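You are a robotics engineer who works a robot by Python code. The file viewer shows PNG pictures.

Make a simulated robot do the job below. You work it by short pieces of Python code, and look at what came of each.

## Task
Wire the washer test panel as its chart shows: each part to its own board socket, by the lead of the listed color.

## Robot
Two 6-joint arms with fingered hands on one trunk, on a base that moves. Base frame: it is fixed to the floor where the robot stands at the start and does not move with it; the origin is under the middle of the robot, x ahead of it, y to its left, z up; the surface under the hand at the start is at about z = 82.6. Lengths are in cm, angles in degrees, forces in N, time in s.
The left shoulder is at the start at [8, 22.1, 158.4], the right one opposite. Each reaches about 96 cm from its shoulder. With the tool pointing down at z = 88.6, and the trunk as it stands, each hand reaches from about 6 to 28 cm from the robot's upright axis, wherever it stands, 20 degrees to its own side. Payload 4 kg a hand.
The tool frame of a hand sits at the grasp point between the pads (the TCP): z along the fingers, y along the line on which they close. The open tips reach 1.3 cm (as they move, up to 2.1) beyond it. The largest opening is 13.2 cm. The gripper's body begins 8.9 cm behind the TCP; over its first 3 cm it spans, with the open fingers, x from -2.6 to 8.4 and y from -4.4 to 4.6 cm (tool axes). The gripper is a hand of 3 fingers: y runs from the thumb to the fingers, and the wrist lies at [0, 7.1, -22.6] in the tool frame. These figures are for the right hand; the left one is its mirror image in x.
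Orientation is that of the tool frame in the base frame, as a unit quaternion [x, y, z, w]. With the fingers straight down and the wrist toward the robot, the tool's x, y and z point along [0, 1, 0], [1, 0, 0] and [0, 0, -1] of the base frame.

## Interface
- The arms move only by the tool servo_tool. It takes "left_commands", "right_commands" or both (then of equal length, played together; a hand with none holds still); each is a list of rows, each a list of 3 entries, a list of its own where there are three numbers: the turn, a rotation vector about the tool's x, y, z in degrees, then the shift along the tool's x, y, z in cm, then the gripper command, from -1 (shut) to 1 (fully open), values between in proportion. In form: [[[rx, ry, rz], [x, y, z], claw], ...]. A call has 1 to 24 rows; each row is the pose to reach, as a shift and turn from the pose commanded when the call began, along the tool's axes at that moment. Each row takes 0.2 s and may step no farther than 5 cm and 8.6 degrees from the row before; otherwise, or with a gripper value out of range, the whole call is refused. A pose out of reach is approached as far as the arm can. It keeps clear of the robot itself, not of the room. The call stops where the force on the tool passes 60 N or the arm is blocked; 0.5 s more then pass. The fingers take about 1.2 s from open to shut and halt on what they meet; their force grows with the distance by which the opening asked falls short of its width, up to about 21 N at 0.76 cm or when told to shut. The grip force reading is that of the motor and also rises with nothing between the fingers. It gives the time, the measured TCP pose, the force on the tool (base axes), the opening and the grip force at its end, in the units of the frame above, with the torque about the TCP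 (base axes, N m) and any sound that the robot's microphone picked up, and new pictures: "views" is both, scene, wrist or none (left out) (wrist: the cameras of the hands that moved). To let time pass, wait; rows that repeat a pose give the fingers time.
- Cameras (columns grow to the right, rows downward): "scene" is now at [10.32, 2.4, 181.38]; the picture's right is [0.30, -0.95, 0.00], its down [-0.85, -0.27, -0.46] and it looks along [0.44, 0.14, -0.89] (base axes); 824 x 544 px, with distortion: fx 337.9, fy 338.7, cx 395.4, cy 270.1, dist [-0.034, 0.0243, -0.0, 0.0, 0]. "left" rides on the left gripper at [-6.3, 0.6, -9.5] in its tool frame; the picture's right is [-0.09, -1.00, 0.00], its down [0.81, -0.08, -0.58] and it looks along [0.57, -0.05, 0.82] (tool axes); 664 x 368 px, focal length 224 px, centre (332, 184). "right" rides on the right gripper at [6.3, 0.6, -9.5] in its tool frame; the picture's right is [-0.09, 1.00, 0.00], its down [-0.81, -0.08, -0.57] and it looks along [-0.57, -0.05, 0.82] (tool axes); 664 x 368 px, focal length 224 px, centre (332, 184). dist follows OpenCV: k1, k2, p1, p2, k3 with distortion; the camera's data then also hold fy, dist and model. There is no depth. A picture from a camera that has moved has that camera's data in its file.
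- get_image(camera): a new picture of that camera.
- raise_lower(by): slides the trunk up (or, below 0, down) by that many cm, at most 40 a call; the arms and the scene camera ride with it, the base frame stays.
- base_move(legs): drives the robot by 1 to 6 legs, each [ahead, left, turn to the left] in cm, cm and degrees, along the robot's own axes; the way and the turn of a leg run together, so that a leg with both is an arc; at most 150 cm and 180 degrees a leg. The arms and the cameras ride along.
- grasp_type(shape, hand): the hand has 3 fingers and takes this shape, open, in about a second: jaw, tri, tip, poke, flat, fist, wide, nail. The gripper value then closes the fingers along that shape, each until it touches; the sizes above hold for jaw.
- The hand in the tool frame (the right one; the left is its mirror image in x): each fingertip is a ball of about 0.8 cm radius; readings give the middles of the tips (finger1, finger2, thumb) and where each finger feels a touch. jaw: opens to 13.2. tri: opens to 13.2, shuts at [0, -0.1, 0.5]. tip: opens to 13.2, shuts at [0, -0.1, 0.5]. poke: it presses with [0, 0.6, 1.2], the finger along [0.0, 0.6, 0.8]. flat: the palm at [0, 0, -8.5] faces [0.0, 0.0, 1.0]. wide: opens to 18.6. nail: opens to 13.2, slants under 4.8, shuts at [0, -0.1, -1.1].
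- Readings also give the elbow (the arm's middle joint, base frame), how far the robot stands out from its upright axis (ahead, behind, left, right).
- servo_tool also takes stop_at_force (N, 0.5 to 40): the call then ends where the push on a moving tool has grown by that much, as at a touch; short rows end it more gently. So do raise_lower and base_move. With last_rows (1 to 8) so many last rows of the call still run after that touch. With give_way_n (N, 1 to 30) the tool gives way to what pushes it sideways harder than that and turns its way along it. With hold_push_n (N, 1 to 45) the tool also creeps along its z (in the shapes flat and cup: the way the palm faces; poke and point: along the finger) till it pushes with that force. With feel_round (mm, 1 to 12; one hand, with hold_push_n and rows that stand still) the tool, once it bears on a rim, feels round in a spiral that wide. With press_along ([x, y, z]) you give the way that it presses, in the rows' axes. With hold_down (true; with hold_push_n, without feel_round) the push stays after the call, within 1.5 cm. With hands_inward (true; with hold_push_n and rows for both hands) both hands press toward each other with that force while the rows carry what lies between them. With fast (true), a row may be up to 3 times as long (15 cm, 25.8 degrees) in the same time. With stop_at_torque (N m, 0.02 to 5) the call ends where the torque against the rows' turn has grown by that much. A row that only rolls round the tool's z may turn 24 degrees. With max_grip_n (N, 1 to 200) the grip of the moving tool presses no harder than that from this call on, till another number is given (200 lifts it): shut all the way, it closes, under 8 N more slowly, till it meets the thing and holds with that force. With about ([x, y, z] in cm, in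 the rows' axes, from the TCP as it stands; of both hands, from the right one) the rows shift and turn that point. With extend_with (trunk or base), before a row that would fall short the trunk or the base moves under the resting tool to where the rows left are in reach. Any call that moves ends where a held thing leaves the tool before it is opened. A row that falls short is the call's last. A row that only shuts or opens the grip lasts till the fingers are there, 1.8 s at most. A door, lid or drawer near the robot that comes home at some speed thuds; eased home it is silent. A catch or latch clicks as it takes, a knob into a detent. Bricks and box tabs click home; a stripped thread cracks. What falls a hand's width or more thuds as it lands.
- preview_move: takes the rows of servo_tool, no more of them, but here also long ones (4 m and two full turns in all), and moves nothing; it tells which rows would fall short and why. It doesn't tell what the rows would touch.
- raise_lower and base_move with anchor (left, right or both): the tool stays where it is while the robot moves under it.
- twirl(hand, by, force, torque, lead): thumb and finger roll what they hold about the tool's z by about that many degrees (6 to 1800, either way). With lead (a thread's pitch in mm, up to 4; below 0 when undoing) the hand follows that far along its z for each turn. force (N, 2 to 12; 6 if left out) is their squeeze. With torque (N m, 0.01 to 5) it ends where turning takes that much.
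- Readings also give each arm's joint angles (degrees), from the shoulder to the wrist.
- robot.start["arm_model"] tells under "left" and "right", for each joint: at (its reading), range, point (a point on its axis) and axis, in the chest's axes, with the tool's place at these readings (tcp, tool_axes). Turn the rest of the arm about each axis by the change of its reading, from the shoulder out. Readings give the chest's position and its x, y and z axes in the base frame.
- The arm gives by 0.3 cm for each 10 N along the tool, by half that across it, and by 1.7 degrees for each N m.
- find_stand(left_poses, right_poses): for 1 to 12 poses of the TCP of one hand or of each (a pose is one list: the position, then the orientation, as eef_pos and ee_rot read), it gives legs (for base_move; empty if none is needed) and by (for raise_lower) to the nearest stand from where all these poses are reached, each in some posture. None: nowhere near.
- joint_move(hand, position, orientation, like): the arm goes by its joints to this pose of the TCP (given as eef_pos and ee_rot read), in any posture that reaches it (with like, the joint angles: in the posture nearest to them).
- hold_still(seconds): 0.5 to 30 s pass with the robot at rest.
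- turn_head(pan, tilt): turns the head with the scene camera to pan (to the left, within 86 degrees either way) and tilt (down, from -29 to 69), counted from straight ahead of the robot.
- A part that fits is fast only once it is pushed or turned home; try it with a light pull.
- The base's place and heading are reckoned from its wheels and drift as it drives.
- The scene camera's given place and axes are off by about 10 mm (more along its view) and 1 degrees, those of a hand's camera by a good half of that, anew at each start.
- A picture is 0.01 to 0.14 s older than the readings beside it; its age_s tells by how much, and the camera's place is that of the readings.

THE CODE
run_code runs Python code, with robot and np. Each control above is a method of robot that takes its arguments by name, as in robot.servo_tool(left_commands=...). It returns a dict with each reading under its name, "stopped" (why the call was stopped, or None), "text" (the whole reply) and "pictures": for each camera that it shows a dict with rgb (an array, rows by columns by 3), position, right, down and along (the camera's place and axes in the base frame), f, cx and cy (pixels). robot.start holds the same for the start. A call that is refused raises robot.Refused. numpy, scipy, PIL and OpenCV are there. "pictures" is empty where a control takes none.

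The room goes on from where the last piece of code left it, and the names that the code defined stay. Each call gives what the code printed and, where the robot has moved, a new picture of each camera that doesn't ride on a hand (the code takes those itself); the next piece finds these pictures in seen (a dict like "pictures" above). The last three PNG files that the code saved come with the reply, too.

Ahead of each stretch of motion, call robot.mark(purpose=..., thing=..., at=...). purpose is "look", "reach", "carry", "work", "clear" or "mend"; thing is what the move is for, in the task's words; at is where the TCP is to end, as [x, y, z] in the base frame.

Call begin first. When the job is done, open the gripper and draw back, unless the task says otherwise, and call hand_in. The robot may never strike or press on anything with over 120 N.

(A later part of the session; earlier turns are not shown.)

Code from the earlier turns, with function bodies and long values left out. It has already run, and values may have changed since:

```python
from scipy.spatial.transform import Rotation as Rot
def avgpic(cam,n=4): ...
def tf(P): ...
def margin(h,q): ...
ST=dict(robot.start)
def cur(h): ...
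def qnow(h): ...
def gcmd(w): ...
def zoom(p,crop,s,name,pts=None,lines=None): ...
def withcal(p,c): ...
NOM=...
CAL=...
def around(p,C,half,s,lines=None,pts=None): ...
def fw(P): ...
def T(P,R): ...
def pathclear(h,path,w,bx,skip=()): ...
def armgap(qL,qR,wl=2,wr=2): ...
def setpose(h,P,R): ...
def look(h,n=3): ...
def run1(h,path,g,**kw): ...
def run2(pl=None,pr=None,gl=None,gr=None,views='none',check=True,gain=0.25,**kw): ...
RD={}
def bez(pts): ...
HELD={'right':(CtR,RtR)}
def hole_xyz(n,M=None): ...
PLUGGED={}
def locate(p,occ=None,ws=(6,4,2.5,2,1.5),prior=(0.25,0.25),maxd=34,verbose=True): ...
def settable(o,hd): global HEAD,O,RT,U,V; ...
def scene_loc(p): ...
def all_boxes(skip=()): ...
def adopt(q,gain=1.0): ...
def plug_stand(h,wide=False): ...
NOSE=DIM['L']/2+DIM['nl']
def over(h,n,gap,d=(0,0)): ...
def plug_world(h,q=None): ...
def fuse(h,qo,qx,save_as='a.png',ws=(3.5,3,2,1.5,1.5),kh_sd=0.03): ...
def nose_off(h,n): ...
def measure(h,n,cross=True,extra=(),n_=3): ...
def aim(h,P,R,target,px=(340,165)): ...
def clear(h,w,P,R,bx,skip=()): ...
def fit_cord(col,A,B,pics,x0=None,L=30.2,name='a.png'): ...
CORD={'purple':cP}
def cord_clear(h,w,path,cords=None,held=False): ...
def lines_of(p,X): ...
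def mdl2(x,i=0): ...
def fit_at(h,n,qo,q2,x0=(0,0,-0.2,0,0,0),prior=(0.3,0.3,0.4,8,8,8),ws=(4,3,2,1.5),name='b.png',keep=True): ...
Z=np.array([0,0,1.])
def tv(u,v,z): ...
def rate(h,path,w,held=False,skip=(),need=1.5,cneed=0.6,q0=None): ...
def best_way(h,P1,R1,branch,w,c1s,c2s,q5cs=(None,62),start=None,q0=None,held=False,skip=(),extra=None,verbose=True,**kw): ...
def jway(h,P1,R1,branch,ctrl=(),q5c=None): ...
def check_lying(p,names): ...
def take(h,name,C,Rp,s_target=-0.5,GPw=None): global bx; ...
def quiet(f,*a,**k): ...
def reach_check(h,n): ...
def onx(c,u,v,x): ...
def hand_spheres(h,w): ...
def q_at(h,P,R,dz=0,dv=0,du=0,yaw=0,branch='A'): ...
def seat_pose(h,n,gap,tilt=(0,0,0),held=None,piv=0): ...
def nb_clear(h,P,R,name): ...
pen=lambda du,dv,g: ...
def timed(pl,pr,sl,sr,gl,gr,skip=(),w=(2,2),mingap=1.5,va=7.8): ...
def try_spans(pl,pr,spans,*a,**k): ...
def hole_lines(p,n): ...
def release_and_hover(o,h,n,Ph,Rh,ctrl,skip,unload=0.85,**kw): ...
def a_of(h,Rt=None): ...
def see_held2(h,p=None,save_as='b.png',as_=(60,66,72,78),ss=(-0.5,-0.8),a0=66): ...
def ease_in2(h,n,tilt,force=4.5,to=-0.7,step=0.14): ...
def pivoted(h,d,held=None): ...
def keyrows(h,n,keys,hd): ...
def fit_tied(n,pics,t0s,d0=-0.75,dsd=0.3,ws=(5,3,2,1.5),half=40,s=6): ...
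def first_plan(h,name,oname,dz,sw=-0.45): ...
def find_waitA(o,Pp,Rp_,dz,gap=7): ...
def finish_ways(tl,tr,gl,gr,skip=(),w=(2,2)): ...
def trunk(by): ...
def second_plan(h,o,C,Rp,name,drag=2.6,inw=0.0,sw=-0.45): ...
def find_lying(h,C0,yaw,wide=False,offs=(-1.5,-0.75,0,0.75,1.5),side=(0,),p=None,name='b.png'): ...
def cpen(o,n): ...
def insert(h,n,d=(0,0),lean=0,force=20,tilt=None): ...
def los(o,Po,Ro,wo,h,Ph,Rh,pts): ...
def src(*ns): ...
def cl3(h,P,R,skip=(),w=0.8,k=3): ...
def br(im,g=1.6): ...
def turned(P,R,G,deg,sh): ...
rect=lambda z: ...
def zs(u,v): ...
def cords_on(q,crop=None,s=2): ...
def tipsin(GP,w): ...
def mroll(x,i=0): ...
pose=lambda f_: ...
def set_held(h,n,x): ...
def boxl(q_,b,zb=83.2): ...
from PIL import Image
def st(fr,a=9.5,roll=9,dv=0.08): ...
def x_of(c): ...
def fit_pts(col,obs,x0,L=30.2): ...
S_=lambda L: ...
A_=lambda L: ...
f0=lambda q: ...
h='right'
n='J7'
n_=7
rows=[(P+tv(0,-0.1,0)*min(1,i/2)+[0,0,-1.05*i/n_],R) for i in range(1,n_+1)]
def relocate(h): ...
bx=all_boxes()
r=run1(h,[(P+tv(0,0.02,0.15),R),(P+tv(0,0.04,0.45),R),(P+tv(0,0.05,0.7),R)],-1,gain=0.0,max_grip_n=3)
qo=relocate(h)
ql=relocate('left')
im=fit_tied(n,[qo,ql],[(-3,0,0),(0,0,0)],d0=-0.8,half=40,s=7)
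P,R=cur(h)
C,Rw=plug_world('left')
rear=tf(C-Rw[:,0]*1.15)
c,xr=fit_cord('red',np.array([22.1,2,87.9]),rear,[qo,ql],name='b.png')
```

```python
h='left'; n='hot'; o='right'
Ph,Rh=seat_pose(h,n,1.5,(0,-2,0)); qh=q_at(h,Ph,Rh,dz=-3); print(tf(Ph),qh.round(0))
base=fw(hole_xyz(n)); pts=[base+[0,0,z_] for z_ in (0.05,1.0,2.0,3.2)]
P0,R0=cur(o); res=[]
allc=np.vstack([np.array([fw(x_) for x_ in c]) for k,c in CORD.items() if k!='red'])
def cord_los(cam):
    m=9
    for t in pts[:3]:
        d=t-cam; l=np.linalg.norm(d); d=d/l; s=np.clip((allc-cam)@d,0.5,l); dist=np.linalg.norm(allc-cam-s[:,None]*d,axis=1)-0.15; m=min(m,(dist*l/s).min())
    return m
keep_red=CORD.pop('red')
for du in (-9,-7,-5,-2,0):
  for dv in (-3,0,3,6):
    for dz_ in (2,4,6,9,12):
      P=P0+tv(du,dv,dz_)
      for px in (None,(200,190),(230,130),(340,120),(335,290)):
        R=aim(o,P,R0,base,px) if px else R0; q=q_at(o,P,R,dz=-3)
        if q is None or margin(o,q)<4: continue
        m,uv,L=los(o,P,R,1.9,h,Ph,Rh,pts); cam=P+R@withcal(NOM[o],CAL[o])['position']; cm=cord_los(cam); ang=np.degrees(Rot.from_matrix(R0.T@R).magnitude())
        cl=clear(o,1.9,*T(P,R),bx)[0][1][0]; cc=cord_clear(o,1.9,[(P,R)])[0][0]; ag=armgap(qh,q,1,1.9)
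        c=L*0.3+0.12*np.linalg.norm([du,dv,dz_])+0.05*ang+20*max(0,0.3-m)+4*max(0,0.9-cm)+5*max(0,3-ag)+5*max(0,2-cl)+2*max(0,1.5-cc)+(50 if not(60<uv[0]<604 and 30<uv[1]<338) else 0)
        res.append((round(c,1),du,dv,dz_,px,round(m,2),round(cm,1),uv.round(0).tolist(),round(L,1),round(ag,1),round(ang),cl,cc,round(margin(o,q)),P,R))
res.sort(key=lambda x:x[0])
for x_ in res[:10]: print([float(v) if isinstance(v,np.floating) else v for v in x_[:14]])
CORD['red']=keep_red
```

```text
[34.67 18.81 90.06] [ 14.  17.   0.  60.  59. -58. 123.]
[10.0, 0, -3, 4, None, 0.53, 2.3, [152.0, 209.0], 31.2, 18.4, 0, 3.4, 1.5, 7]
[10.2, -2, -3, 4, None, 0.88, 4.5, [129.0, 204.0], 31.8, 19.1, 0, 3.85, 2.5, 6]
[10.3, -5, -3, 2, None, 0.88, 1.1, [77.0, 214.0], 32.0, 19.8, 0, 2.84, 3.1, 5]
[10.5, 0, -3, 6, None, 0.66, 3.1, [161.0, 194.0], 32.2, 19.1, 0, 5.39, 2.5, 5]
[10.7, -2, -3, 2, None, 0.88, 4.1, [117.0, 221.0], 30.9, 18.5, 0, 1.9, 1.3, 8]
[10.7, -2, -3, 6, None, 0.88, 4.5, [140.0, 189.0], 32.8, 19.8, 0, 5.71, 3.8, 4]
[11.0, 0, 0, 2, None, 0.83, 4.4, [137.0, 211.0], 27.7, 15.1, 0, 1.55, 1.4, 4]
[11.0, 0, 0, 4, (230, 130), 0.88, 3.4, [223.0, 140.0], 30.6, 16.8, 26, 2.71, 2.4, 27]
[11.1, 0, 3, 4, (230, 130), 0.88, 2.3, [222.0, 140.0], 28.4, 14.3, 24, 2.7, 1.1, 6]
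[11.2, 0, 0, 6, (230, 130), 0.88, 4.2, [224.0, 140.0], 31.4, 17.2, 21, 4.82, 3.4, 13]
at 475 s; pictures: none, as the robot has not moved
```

```python
keep_red=CORD.pop('red')
P1=Ph+Z*3
pl=best_way('left',P1,Rh,'A',0.8,[(-2,0,16),(0,0,20),(0,2,22),(-3,3,20),(2,2,24),(0,6,18)],[(0,0,16),(-2,0,20),(0,2,20),(-3,-2,22),(1,3,16),(0,4,12)],held=True,cneed=2.6,need=2.0,skip=('hot',),
   extra=lambda path:3*max(0,max(np.linalg.norm(tf(x[0])-[22.1,2,87.9]) for x in path)-24.5))
print([tf(x[0]).round(1).tolist() for x in pl[::5]])
print([c[:2] for c in cord_clear('left',0.8,pl[::4],held=True)]); print([round(np.linalg.norm(tf(x[0])-[22.1,2,87.9]),1) for x in pl[::5]])
print([(c[0],float(c[1][0])) for c in pathclear('left',pl[::6],0.8,bx,('hot',))])
CORD['red']=keep_red
P0,R0=cur('right')
prr=[(P0,R0),(P0+tv(0,-0.05,0.4),R0),(P0+tv(0,-0.2,1.0),R0)]+[(bez([P0+tv(0,-0.2,1.0),P0+tv(0,-1.2,4),P0+tv(-0.3,-3,6.5),P0+tv(-2,-3,7)])(s),R0) for s in np.linspace(0.1,1,10)]
print([c[:2] for c in cord_clear('right',1.9,prr)]); print([(c[0],float(c[1][0])) for c in pathclear('right',prr,1.9,bx,('J7','plJ7'))])
```

```text
left 11.6 ((0, 6, 18), (0, 4, 12), None) {'cost': 8.7, 'L': 37.0, 'body': 43.6, 'margin': 26.0, 'scene': 0.0, 'cord': 0.0}
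left 11.9 ((0, 0, 20), (0, 4, 12), None) {'cost': 8.9, 'L': 37.0, 'body': 45.1, 'margin': 22.0, 'scene': 0.0, 'cord': 0.0}
[[13.4, 11.2, 91.2], [13.8, 12.7, 95.2], [15.0, 14.1, 98.4], [16.7, 15.5, 100.8], [18.9, 16.7, 102.3], [21.4, 17.8, 103.2], [24.0, 18.7, 103.4], [26.7, 19.5, 102.9], [29.2, 19.9, 101.9], [31.3, 20.2, 100.4], [33.1, 20.1, 98.3], [34.2, 19.6, 95.9], [34.7, 18.8, 93.1]]
[(2.6, 'black'), (3.6, 'black'), (4.9, 'black'), (5.6, 'black'), (5.5, 'black'), (4.7, 'black'), (4.2, 'black'), (3.4, 'yellow'), (3.2, 'yellow'), (3.7, 'yellow'), (4.8, 'yellow'), (5.6, 'yellow'), (6.3, 'yellow'), (6.7, 'yellow'), (6.9, 'yellow'), (6.6, 'yellow')]
[np.float64(13.1), np.float64(15.4), np.float64(17.5), np.float64(19.4), np.float64(20.9), np.float64(22.0), np.float64(22.9), np.float64(23.5), np.float64(23.8), np.float64(23.9), np.float64(23.6), np.float64(22.8), np.float64(21.6)]
[('plJ6', 7.45), ('pllid', 10.5), ('pllid', 11.88), ('pllid', 13.06), ('pllid', 13.94), ('pllid', 14.32), ('chart8', 12.78), ('chart8', 9.71), ('chart7', 7.07), ('chart6', 5.0), ('chart5', 3.87)]
[(0.7, 'yellow'), (0.8, 'green'), (0.9, 'green'), (1.0, 'green'), (1.1, 'red'), (1.2, 'red'), (1.2, 'red'), (1.3, 'red'), (1.4, 'red'), (1.4, 'red'), (1.4, 'red'), (1.3, 'red'), (1.1, 'red')]
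[('plJ8', 0.04), ('plJ8', 0.21), ('plJ8', 0.56), ('plJ8', 1.29), ('plJ8', 2.11), ('plJ8', 2.9), ('plJ8', 3.65), ('plJ8', 4.33), ('plJ8', 4.94), ('plJ8', 5.48), ('plJ8', 5.95), ('plJ8', 6.34), ('plJ8', 6.66)]
at 475 s; pictures: none, as the robot has not moved
```

```python
keep_red=CORD.pop('red')
plan=timed(pl,prr,(1,15),(0,9),-1,gcmd(1.9),skip=('J7','plJ7','hot'),w=(0.8,1.5))
print([tf(x[0]).round(1).tolist() for x in plan['pr'][:6]]); print([tf(x[0]).round(1).tolist() for x in plan['pl']])
zs_=[x[0][2]-P0[2] for x in plan['pr']]
plan['gr']=[gcmd(1.2 if z_<0.7 else 1.5 if z_<1.3 else 1.9) for z_ in zs_]; print(np.round(zs_,2))
```

```text
rows 15 arm gap 9.0 margins 26 6 body 44 80
 clear L ('chart5', (3.87, 47)) R ('plJ8', (0.37, 18)) TCP span max 25.2 end q [ 14.  17.   0.  60.  58. -58. 123.] [-21.  -1.   0.  93.  23. -55. 166.]
 fast False max turn 1.0 min|q6| 6.0 6.0 spans [13, 14, 15, 16, 17, 18, 20, 21, 23, 24, 25, 25, 25, 25, 25]
[[22.5, 1.4, 89.4], [22.5, 1.2, 90.2], [22.4, 0.8, 91.1], [22.4, 0.4, 92.2], [22.2, -0.2, 93.2], [22.0, -0.7, 94.2]]
[[13.4, 11.2, 91.2], [13.5, 11.7, 92.6], [13.7, 12.4, 94.5], [14.2, 13.3, 96.6], [15.3, 14.4, 98.9], [17.0, 15.6, 101.0], [19.5, 17.0, 102.6], [22.5, 18.2, 103.3], [25.6, 19.2, 103.2], [28.6, 19.9, 102.2], [31.2, 20.1, 100.5], [33.0, 20.1, 98.5], [34.1, 19.7, 96.4], [34.6, 19.3, 94.5], [34.7, 18.8, 93.1]]
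[0.58 1.37 2.32 3.36 4.41 5.39 6.2  6.75 7.   7.   7.   7.   7.   7.   7.  ]
at 475 s; pictures: scene
```

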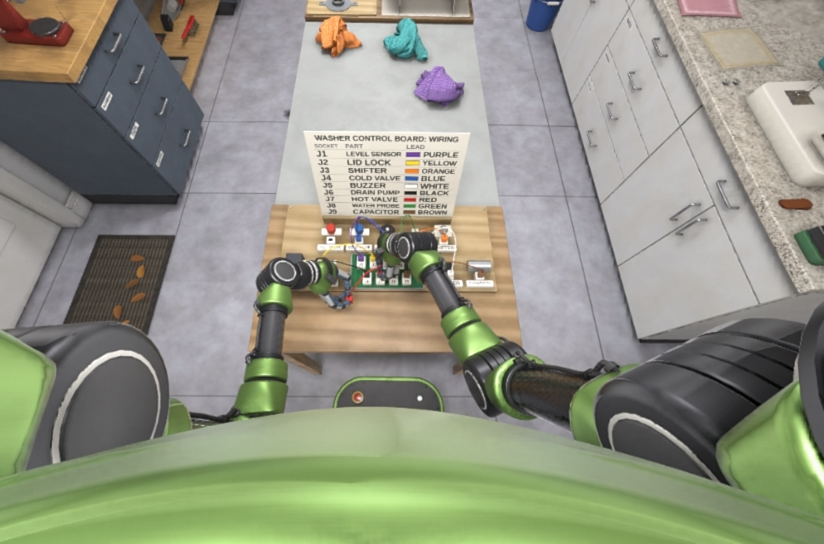

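```python
robot.mark(purpose='carry',thing='red plug to the hot valve socket',at=[float(x) for x in Ph])
r=run2(**plan,max_grip_n=200)
print(r['stopped'],r.get('heard'),qnow('left').round(0),qnow('right').round(0),r['left_contact_force'],r['right_contact_force'],r['left_fingertips'],r.get('left_touch'),r.get('right_touch'))
ql=look('left'); qr=look('right')
Image.fromarray(np.vstack([zoom(ql,(0,0,664,368),1.6,None),zoom(qr,(0,0,664,368),1.6,None)])).save('a.png')
```

```text
None None [ 14.  17.   0.  60.  58. -58. 123.] [-21.  -1.   0.  93.  23. -55. 166.] [-0.2, -0.2, 0.1] [0.0, -0.1, -0.1] [[-1.25, -0.1, 0.06], [1.22, 1.23, 0.46], [0.06, -0.9, 0.27]] [None, [0.89, 0.82, 0.39], [0.27, -0.53, 0.33]] None
at 478 s; pictures: scene, a.png
```

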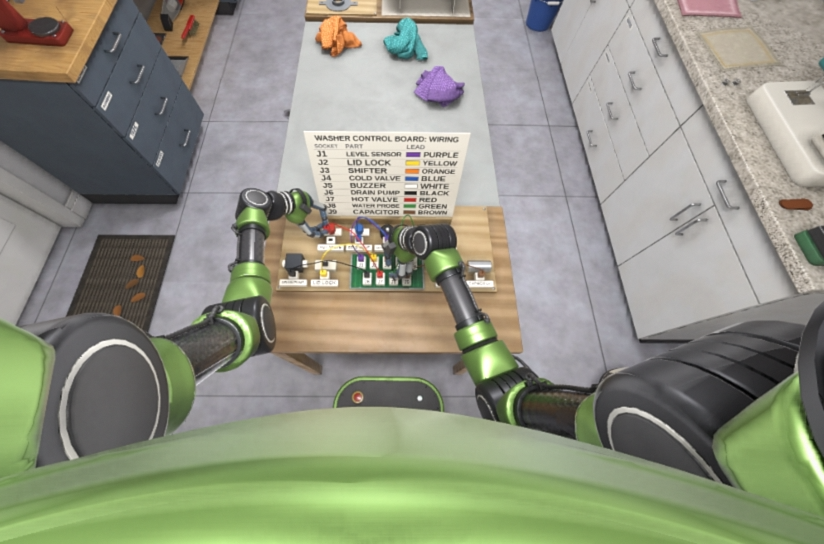

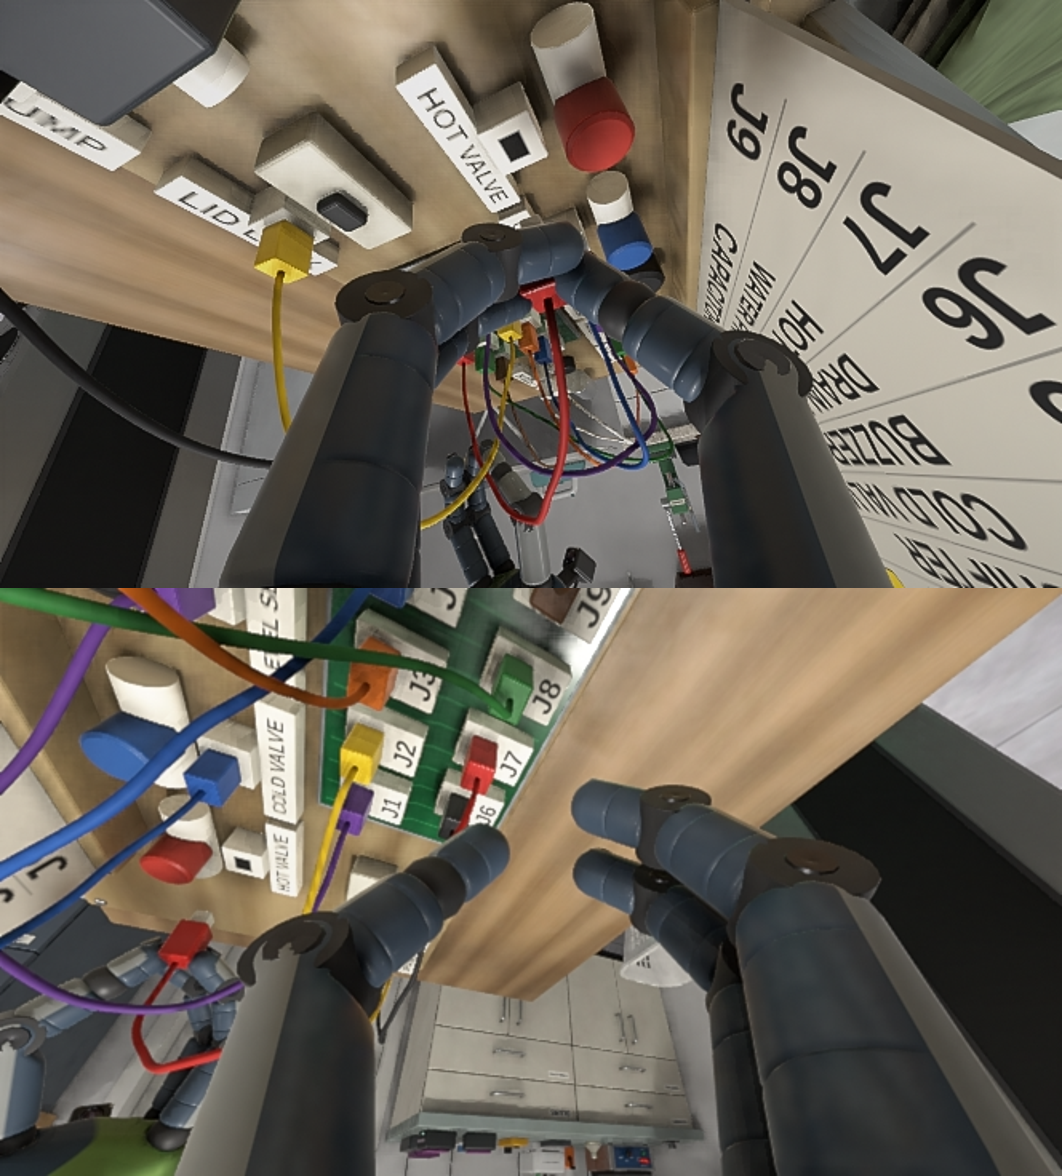

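```python
ql=relocate('left'); qr=relocate('right')
ims=[fit_tied(k,[qr],[(0,0,0)],d0=-0.85,half=30,s=6) for k in ('J7','J8','J2')]
def circ(cu,cv,r_,z_): return [fw([cu+r_*np.cos(t),cv+r_*np.sin(t),z_]) for t in np.linspace(0,2*np.pi,41)]
def capim(q,cu,cv,r_,z_,half,s):
    return around(q,fw([36.6,18,86.5]),half,s,lines_of(q,circ(cu,cv,r_,z_))+lines_of(q,circ(cu,cv,r_,z_-2.0)))
Image.fromarray(np.vstack([np.hstack(ims),np.hstack([capim(ql,37.85,18,1.35,87.6,54,5),capim(qr,37.85,18,1.35,87.6,54,5)])])).save('a.png')
print(bx['Phot'],bx['Phot2'])
```

```text
located: shift [0.05 0.01 0.08] turn [-0.21  0.17 -0.09] n 99 med px 0.22 sd [0.04 0.05 0.03]
located: shift [0.05 0.07 0.03] turn [ 0.08 -0.11  0.2 ] n 181 med px 0.19 sd [0.04 0.05 0.04]
J7 depth, tilt [-0.72 -1.26 -1.82  0.03] med 0.32 97
J8 depth, tilt [-0.92 -0.44 -2.06 -1.  ] med 0.17 73
J2 depth, tilt [-0.84 -1.98 -0.09  7.45] med 0.23 78
((36.5, 17.4, 0), (39.2, 18.6, 87.6)) ((36.85, 16.65, 0), (38.85, 19.35, 87.6))
at 478 s; pictures: a.png
```

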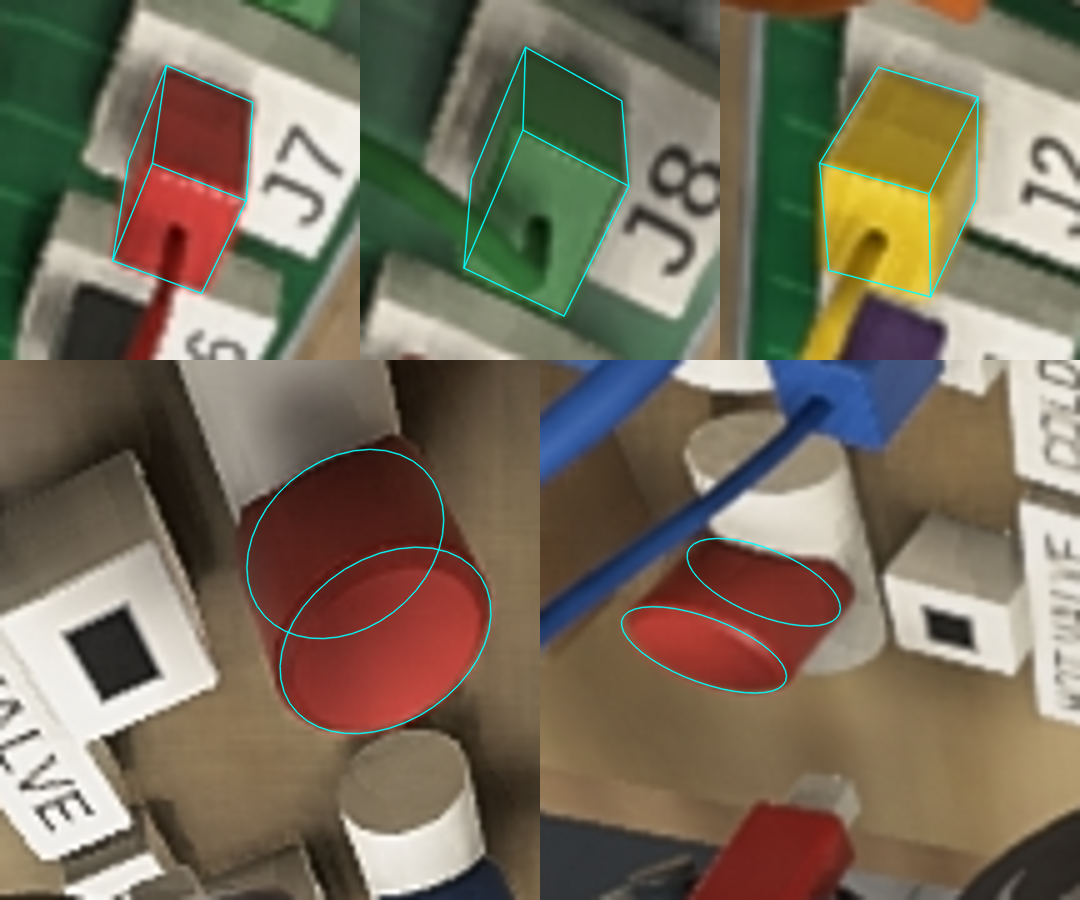

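```python
print('before',nose_off('left','hot'))
r=trunk(-3)
h='left'; n='hot'
see_held2(h,save_as=None,ss=(-0.8,-1.0),a0=64)
qo=relocate(h) if False else None
qo,qx,off=measure(h,n)
C,Rw=plug_world(h); x0=np.r_[tf(C+Rw[:,0]*NOSE)-hole_xyz(n),Rot.from_matrix(RT.T@Rw@plug_stand(h).T@RT).as_rotvec(degrees=True)]; print(x0)
x=fit_at(h,n,qo,qx[0],x0,keep=False)
print(tf(cur('left')[0]),tf(RD['left'][0]),tf(cur('right')[0]),tf(RD['right'][0]))
```

```text
nose against hot [0.03 0.   4.58] tilt [ 0.   -2.05 -0.08]
before [0.03 0.   4.58]
trunk [24.5, 19.23, 155.49] None
left [-0.05 -0.01 -0.1 ]
right [-0.12 -0.13 -0.02]
score 19.3 scale 0.961 sd [0.06 0.04 0.09 1.19 0.84 1.49] n 23 med px 0.08 a 67.0    tips in plug frame [[-0.54, -1.13, 1.77], [-0.85, 1.26, 0.28], [-0.93, -1.18, 0.28]] nose tip in tool [-0.23  0.45  3.2 ] 
left fused: change [-0.04 -0.06  0.1   1.08 -3.38 -0.09] k [0.981, 1.065] a 63.7 cross pts [96] tips [[-0.4, -1.04, 1.72], [-0.81, 1.32, 0.2], [-0.89, -1.11, 0.25]]
nose against hot [-0.   -0.03  1.51] tilt [-0.36 -1.65  0.68]
[-0.   -0.03  1.51 -0.36 -1.65  0.68]
nose, tilt [-0.03 -0.1   1.51 -1.19 -1.12  0.95] med 0.19 91 tips [[-0.43, -1.05, 1.76], [-0.79, 1.32, 0.24], [-0.89, -1.11, 0.28]]
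[34.68 18.81 90.06] [34.65 18.81 90.04] [20.47 -1.51 92.73] [20.36 -1.61 92.65]
at 480 s; pictures: scene, a.png, b.png
```

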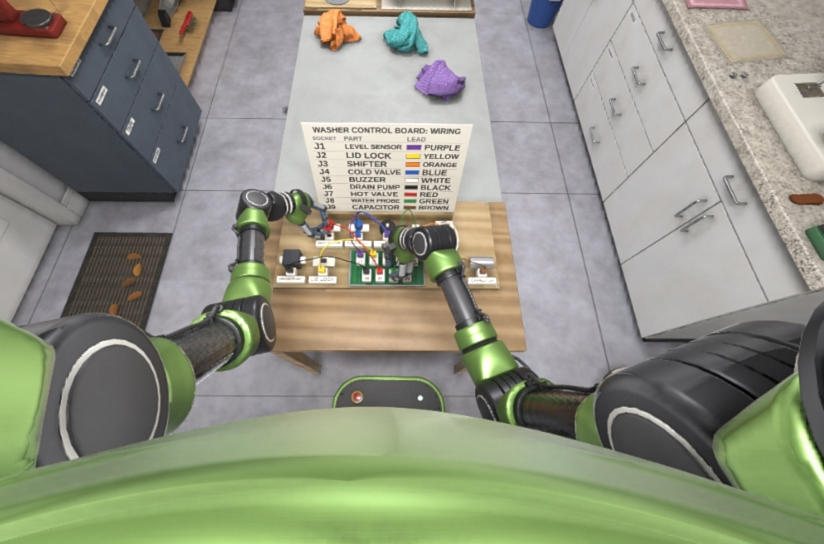

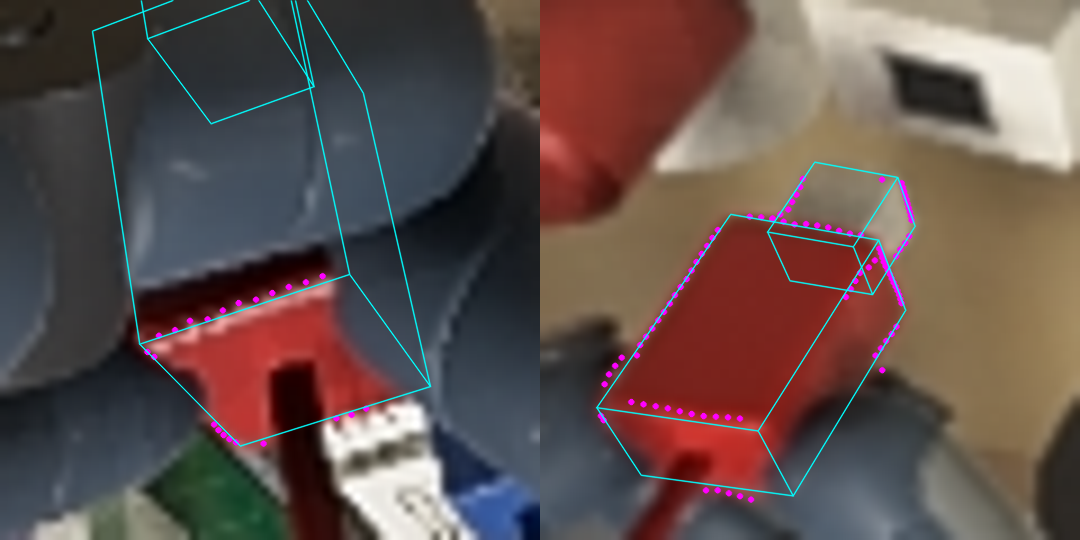

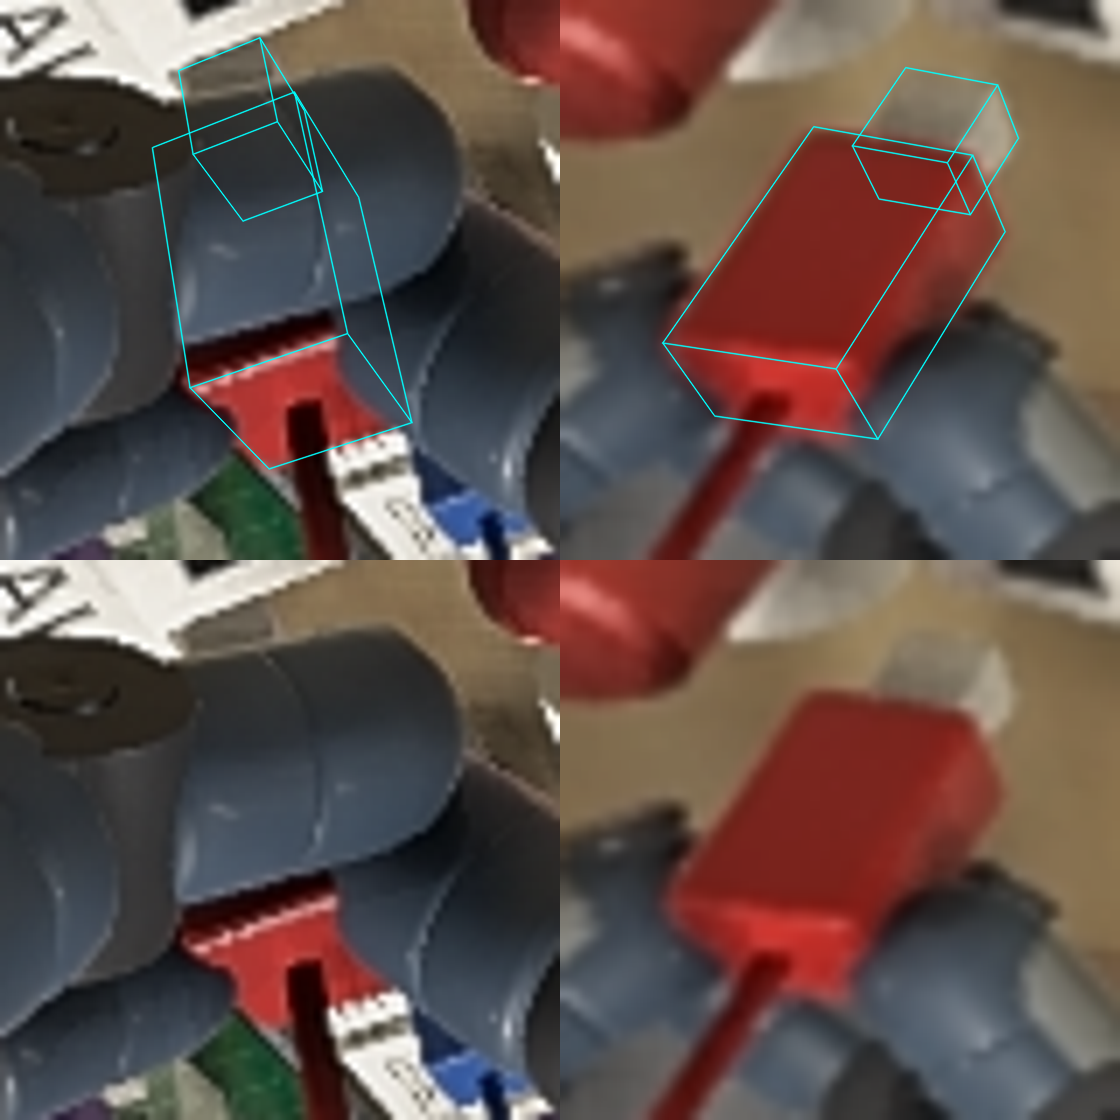

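```python
set_held(h,n,(x+x0)/2); hd=HELD[h]
def cap_gap(P,R):
    S=hand_spheres(h,0.8); tips=np.array(ST[h+'_fingertips']); f=np.r_[np.linspace(1,0.6,6),np.linspace(0.6,0.2,6),np.linspace(0.2,0,6)][:,None]
    S[36:54,:3]+=f*(np.array([0.04,-0.93,0.27])-S[36,:3])
    S=np.vstack([S,(S[36:41]+S[37:42])/2]); X=np.array([tf(x_) for x_ in P+S[:,:3]@R.T]); dr=np.maximum(np.hypot(X[:,0]-37.85,X[:,1]-18)-1.25,0); dz_=np.maximum(X[:,2]-87.45,0)
    d=np.hypot(dr,dz_)-0.15-S[:,3]; return round(d.min(),2),int(d.argmin())
for g in (-0.25,-0.7,-0.9):
    print(g,[(l,cap_gap(*seat_pose(h,n,g,(0,l,0)))) for l in (0,-2,-3,-4,-5)])
print([(d,cap_gap(*seat_pose(h,n,-0.9,(0,-4,0),pivoted(h,d,hd)))) for d in (-8,0,8,16)])
print(q_at(h,*seat_pose(h,n,-1.7,(0,-4,0))).round(0),cl3(h,*seat_pose(h,n,-0.9,(0,-4,0)),('hot','Phot','Phot2')))
```

```text
-0.25 [(0, (np.float64(0.37), 36)), (-2, (np.float64(0.47), 36)), (-3, (np.float64(0.53), 36)), (-4, (np.float64(0.58), 36)), (-5, (np.float64(0.63), 36))]
-0.7 [(0, (np.float64(0.08), 37)), (-2, (np.float64(0.2), 37)), (-3, (np.float64(0.26), 37)), (-4, (np.float64(0.32), 37)), (-5, (np.float64(0.38), 37))]
-0.9 [(0, (np.float64(-0.04), 62)), (-2, (np.float64(0.08), 62)), (-3, (np.float64(0.14), 62)), (-4, (np.float64(0.2), 62)), (-5, (np.float64(0.27), 37))]
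[(-8, (np.float64(0.21), 62)), (0, (np.float64(0.2), 62)), (8, (np.float64(0.2), 62)), (16, (np.float64(0.19), 62))]
[ 14.  19.   0.  51.  64. -54. 112.] [('lhot', 2.09), ('chart2', 3.11), ('panel', 3.25)]
at 480 s; pictures: none, as the robot has not moved
```

```python
robot.mark(purpose='work',thing='red plug into the hot valve socket',at=[float(x) for x in over(h,n,-0.9)[0]])
r=ease_in2(h,n,(0,-3.5,0),force=4.5)
print(RT.T@np.array(r[h+'_contact_force']))
qo=relocate(h); qx=[relocate('right')]; fuse(h,qo,qx); off=nose_off(h,n)
C,Rw=plug_world(h); x0=np.r_[tf(C+Rw[:,0]*NOSE)-hole_xyz(n),Rot.from_matrix(RT.T@Rw@plug_stand(h).T@RT).as_rotvec(degrees=True)]
x=fit_at(h,n,qo,qx[0],x0,keep=False); print(cap_gap(*cur(h)))
```

```text
rows 11 | stopped in row 10 (lef F [-1.1, 0.6, 1.0] heard None touch [None, [0.96, 0.75, 0.42], [0.23, -0.48, 0.37]]
[-1.22  0.29  1.  ]
located: shift [ 0.02 -0.02  0.04] turn [-0.14  0.03  0.04] n 75 med px 0.19 sd [0.05 0.04 0.03]
located: shift [0.1  0.1  0.06] turn [ 0.04 -0.09  0.23] n 157 med px 0.21 sd [0.04 0.04 0.03]
left fused: change [-0.    0.03  0.01 -1.43  0.21 -0.83] k [0.97, 1.045] a 64.2 cross pts [105] tips [[-0.4, -1.12, 1.7], [-0.82, 1.27, 0.25], [-0.91, -1.2, 0.29]]
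nose against hot [ 0.   -0.01 -0.21] tilt [-0.25 -4.47  1.56]
nose, tilt [ 0.   -0.09 -0.21 -1.22 -5.07  3.65] med 0.18 91 tips [[-0.42, -1.21, 1.7], [-0.84, 1.23, 0.33], [-0.9, -1.24, 0.27]]
(np.float64(0.58), 36)
at 482 s; pictures: scene, a.png, b.png
```

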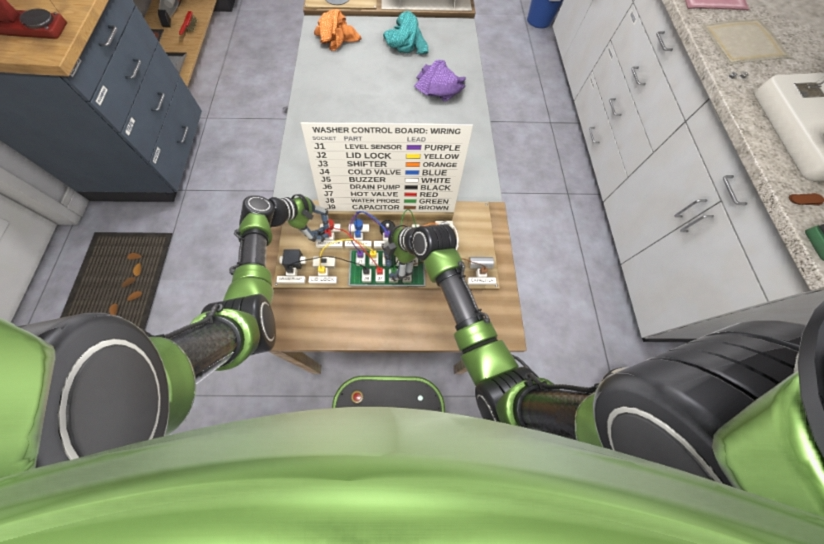

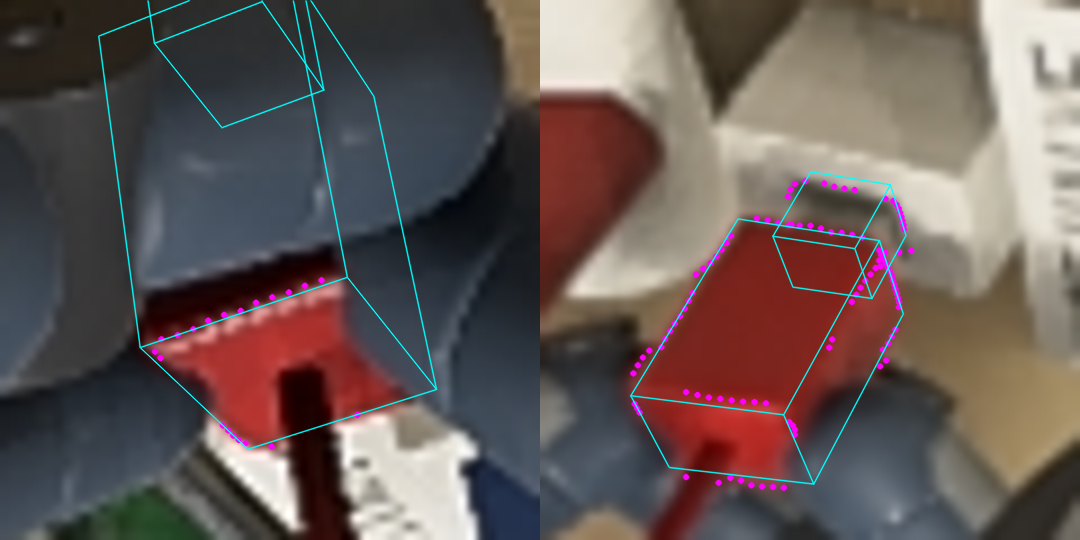

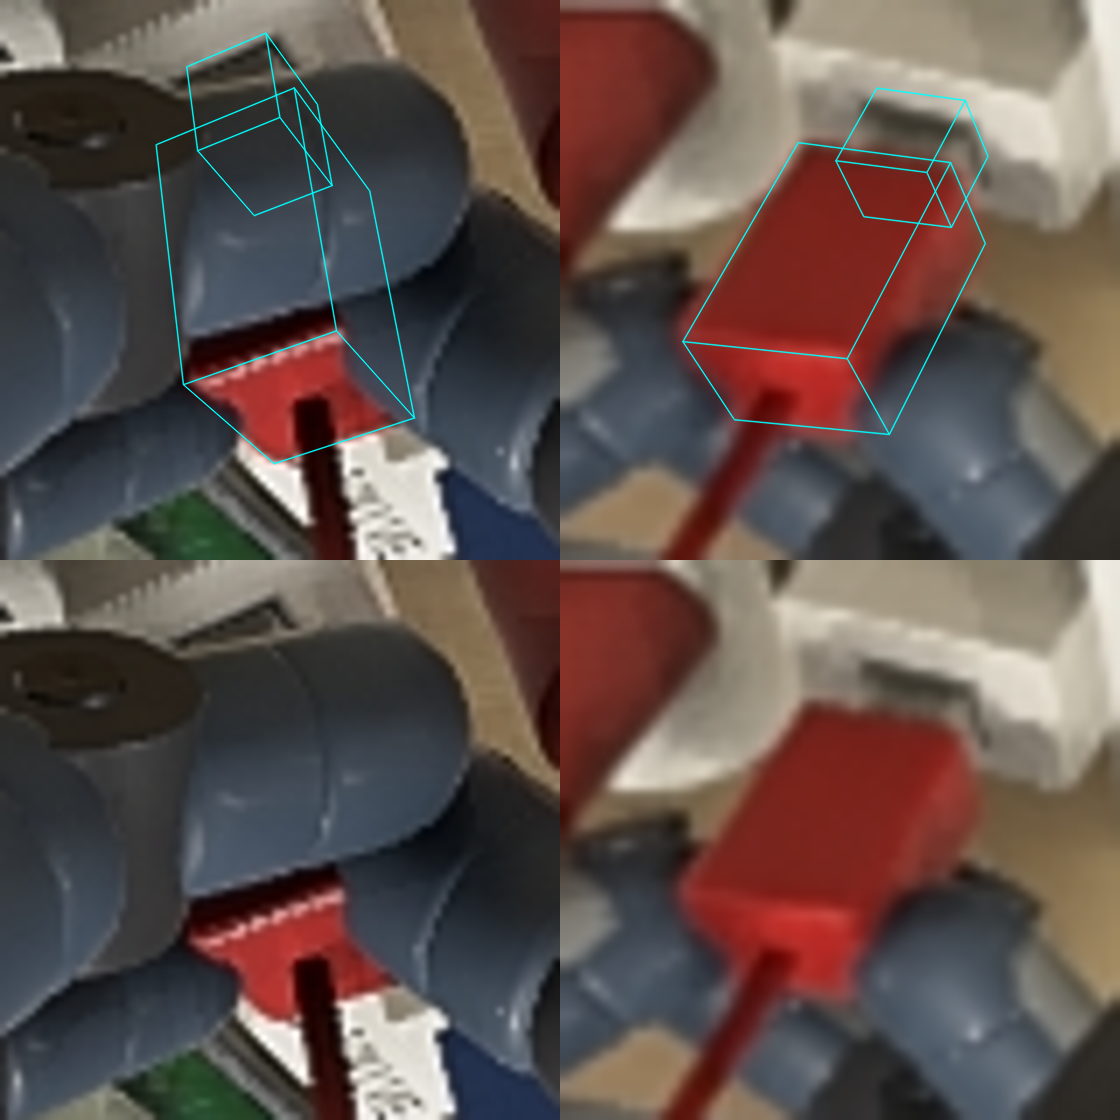

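```python
P,R=cur(h); n_=9
rows=[(P+tv(-0.13,0,-1.5)*i/n_,R) for i in range(1,n_+1)]
r=run1(h,rows,-1,stop_at_force=19,gain=0.0)
print(r['stopped'],'F',RT.T@np.array(r[h+'_contact_force']),'tips',r[h+'_fingertips'],'touch',r.get(h+'_touch'),r.get('heard'))
qo=relocate(h); qr=relocate('right')
im=fit_tied(n,[qo,qr],[(0,-3,0),(0,0,0)],d0=-0.8,half=40,s=7)
Image.fromarray(im).save('a.png'); print(tf(cur(h)[0]),cap_gap(*cur(h)))
```

```text
None F [-2.37 -0.43 17.  ] tips [[-1.25, -0.1, 0.06], [1.22, 1.23, 0.46], [0.01, -0.91, 0.21]] touch [None, [0.93, 0.77, 0.37], [0.13, -0.67, 0.21]] snap
located: shift [0.03 0.02 0.04] turn [-0.17  0.07  0.04] n 85 med px 0.23 sd [0.06 0.05 0.03]
located: shift [0.01 0.05 0.05] turn [ 0.1  -0.05  0.27] n 157 med px 0.22 sd [0.04 0.04 0.04]
hot depth, tilt [-0.82  0.38 -3.9   1.6 ] med 0.14 76
[34.69 18.86 87.6 ] (np.float64(0.06), 37)
at 484 s; pictures: scene, a.png
```

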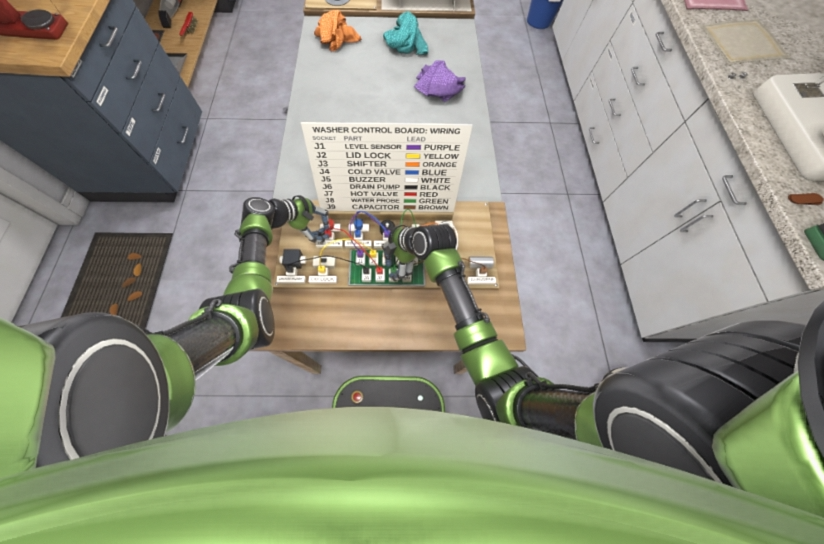

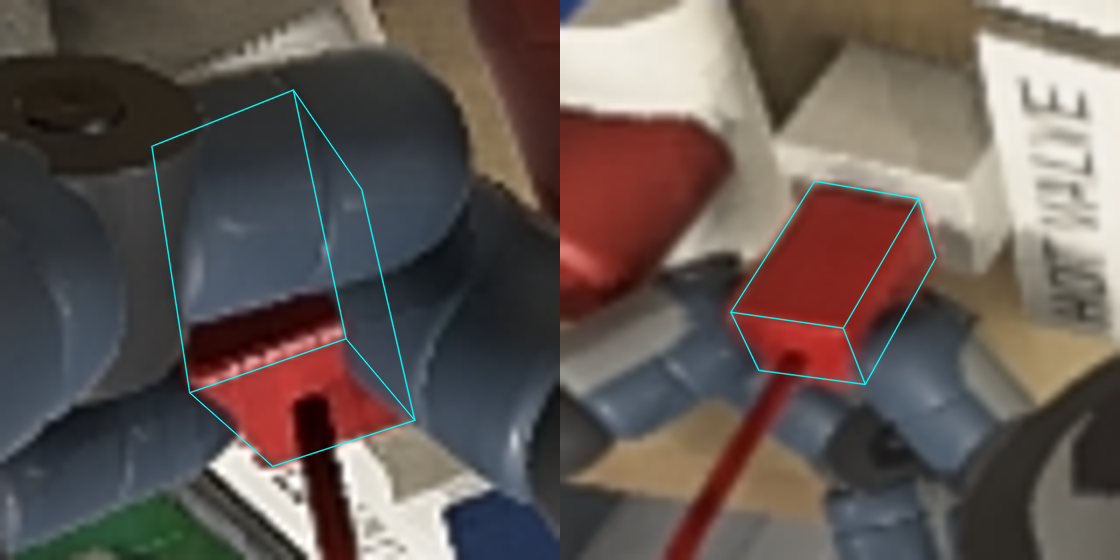

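```python
PLUGGED['hot']='red'; bx=all_boxes()
P,R=cur(h)
robot.mark(purpose='clear',thing='red plug in the hot valve socket',at=[float(x) for x in P+[0,0,1.0]])
r=run1(h,[(P+tv(0.08,0,0.45),R),(P+tv(0.16,0,0.82),R)],-1,gain=0.0); print('F',RT.T@np.array(r[h+'_contact_force']),r.get(h+'_touch'),tf(RD[h][0]))
setpose(h,*RD[h]); P,R=cur(h)
r=run1(h,[(P+tv(0.02,0,0.15),R),(P+tv(0.04,0,0.5),R),(P+tv(0.05,0,0.8),R)],-1,gain=0.0,max_grip_n=3); print('F',RT.T@np.array(r[h+'_contact_force']),r[h+'_fingertips'],r.get(h+'_touch'),r.get('heard'))
qo=relocate(h); qr=relocate('right')
im=fit_tied(n,[qo,qr],[(0,-3,0),(0,0,0)],d0=-0.8,half=40,s=7)
Image.fromarray(im).save('a.png'); print(tf(cur(h)[0]),cap_gap(*cur(h)))
P,R=cur(h); print([tf(P+R@np.array(t)).round(2) for t in ST[h+'_fingertips']])
Image.fromarray(np.vstack([zoom(qo,(0,0,664,368),1.5,None),zoom(qr,(0,0,664,368),1.5,None)])).save('b.png')
```

```text
!! pose off left [-0.22  0.   -0.86]
F [-0.3  -0.81  2.4 ] [None, [0.91, 0.95, 0.4], [0.21, -0.41, 0.2]] [34.64 18.8  87.56]
F [-0.38 -0.52 -1.  ] [[-1.17, 0.78, 0.43], [1.21, 1.26, 0.57], [0.0, -1.06, 0.29]] [None, [0.87, 0.73, 0.73], [0.15, -0.4, 0.71]] None
located: shift [-0.05  0.09  0.09] turn [-0.19  0.1  -0.03] n 80 med px 0.25 sd [0.06 0.06 0.03]
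located: shift [0.07 0.11 0.04] turn [-0.04 -0.05  0.2 ] n 150 med px 0.21 sd [0.04 0.04 0.03]
hot depth, tilt [-0.83  0.99 -0.57  1.43] med 0.19 82
[34.72 18.84 88.48] (np.float64(0.56), 36)
[array([34.63, 19.92, 87.48]), array([33.03, 18.2 , 88.12]), array([35.64, 18.25, 88.46])]
at 486 s; pictures: scene, a.png, b.png
```

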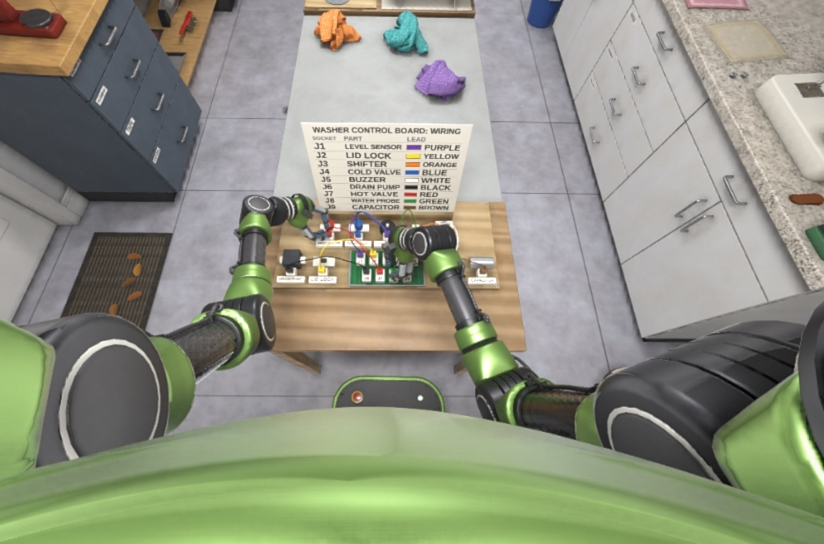

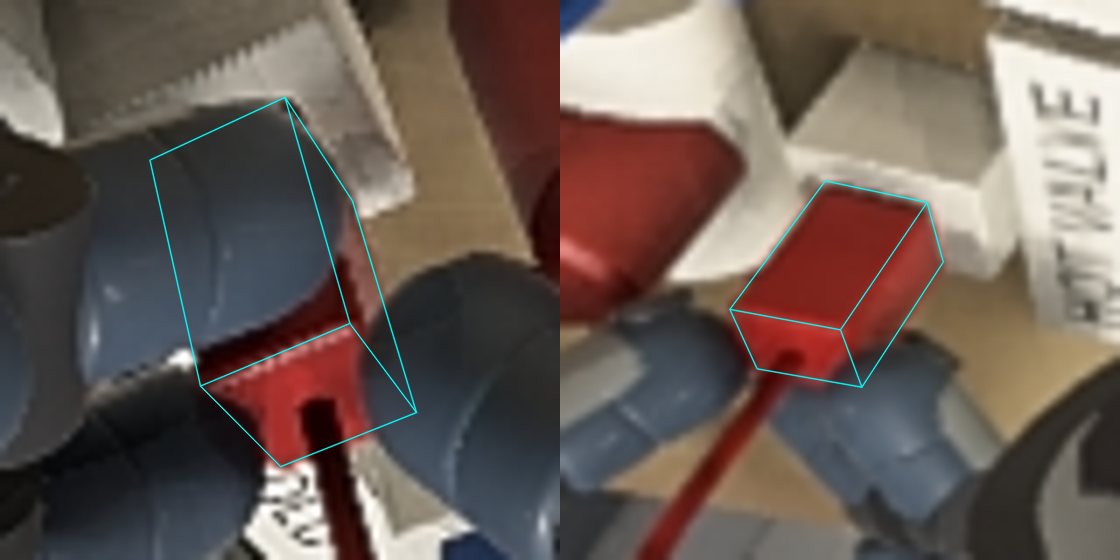

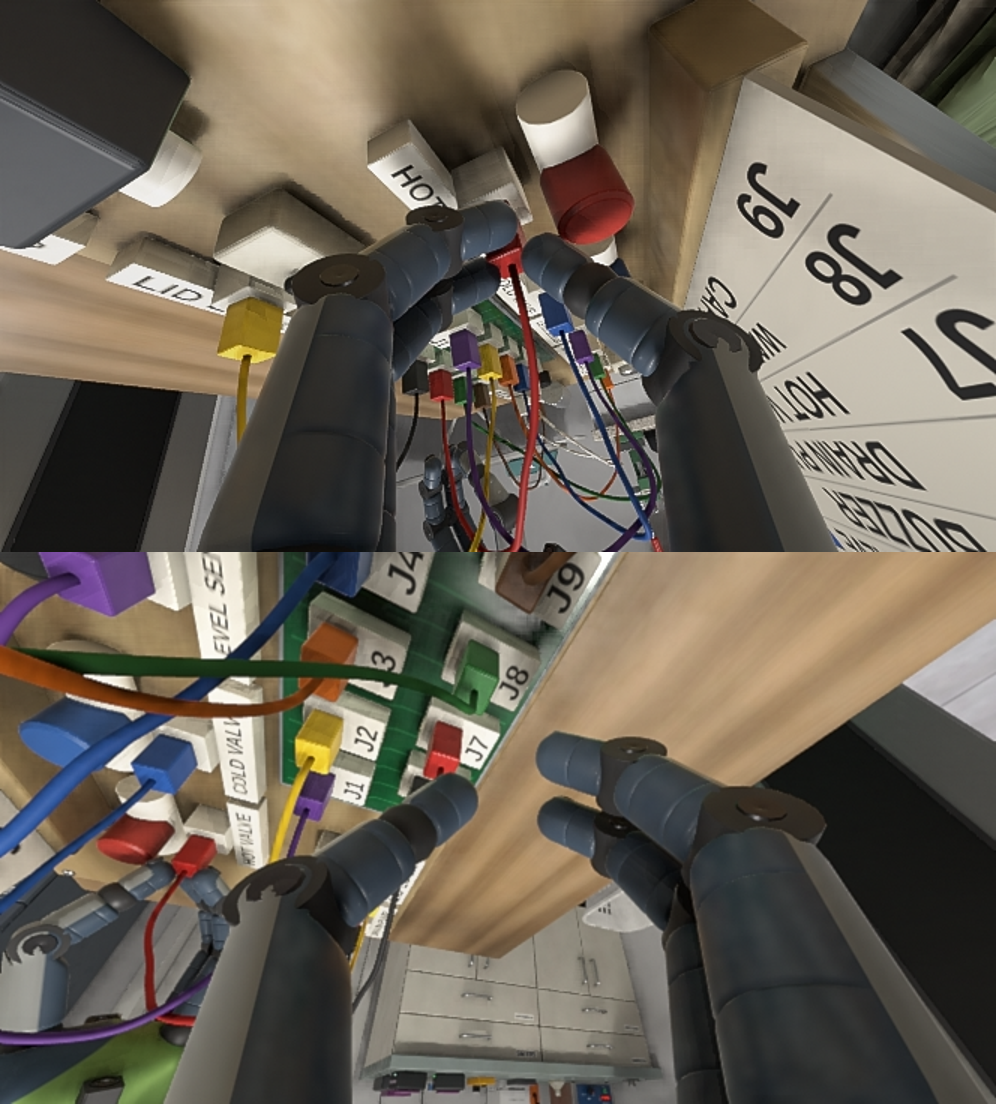

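```python
ims=[fit_tied(k,[qr,qo],[(0,0,0)],d0=-0.85,half=24,s=5) for k in ('J7','J6','J8','J2','J1','cold')]
Image.fromarray(np.vstack([np.hstack(ims[0:2]),np.hstack(ims[2:4]),np.hstack(ims[4:6])])).save('a.png')
Image.fromarray(np.hstack([around(qr,fw(hole_xyz('J7')+[0,0,0.6]),26,12),around(qo,fw(hole_xyz('J7')+[0,0,0.6]),26,12)])).save('b.png')
```

```text
J7 depth, tilt [-0.82 -2.37 -1.9   0.89] med 0.2 175
J6 depth, tilt [-0.86 -2.48  0.07  1.33] med 0.14 92
J8 depth, tilt [-0.92  2.52 -0.69  2.28] med 0.3 159
J2 depth, tilt [-0.83 -2.19 -0.01  7.93] med 0.18 156
J1 depth, tilt [-0.88 -0.08 -1.38 -2.45] med 0.25 180
cold depth, tilt [-0.86 -0.77 -2.43  3.8 ] med 0.21 152
at 486 s; pictures: a.png, b.png
```

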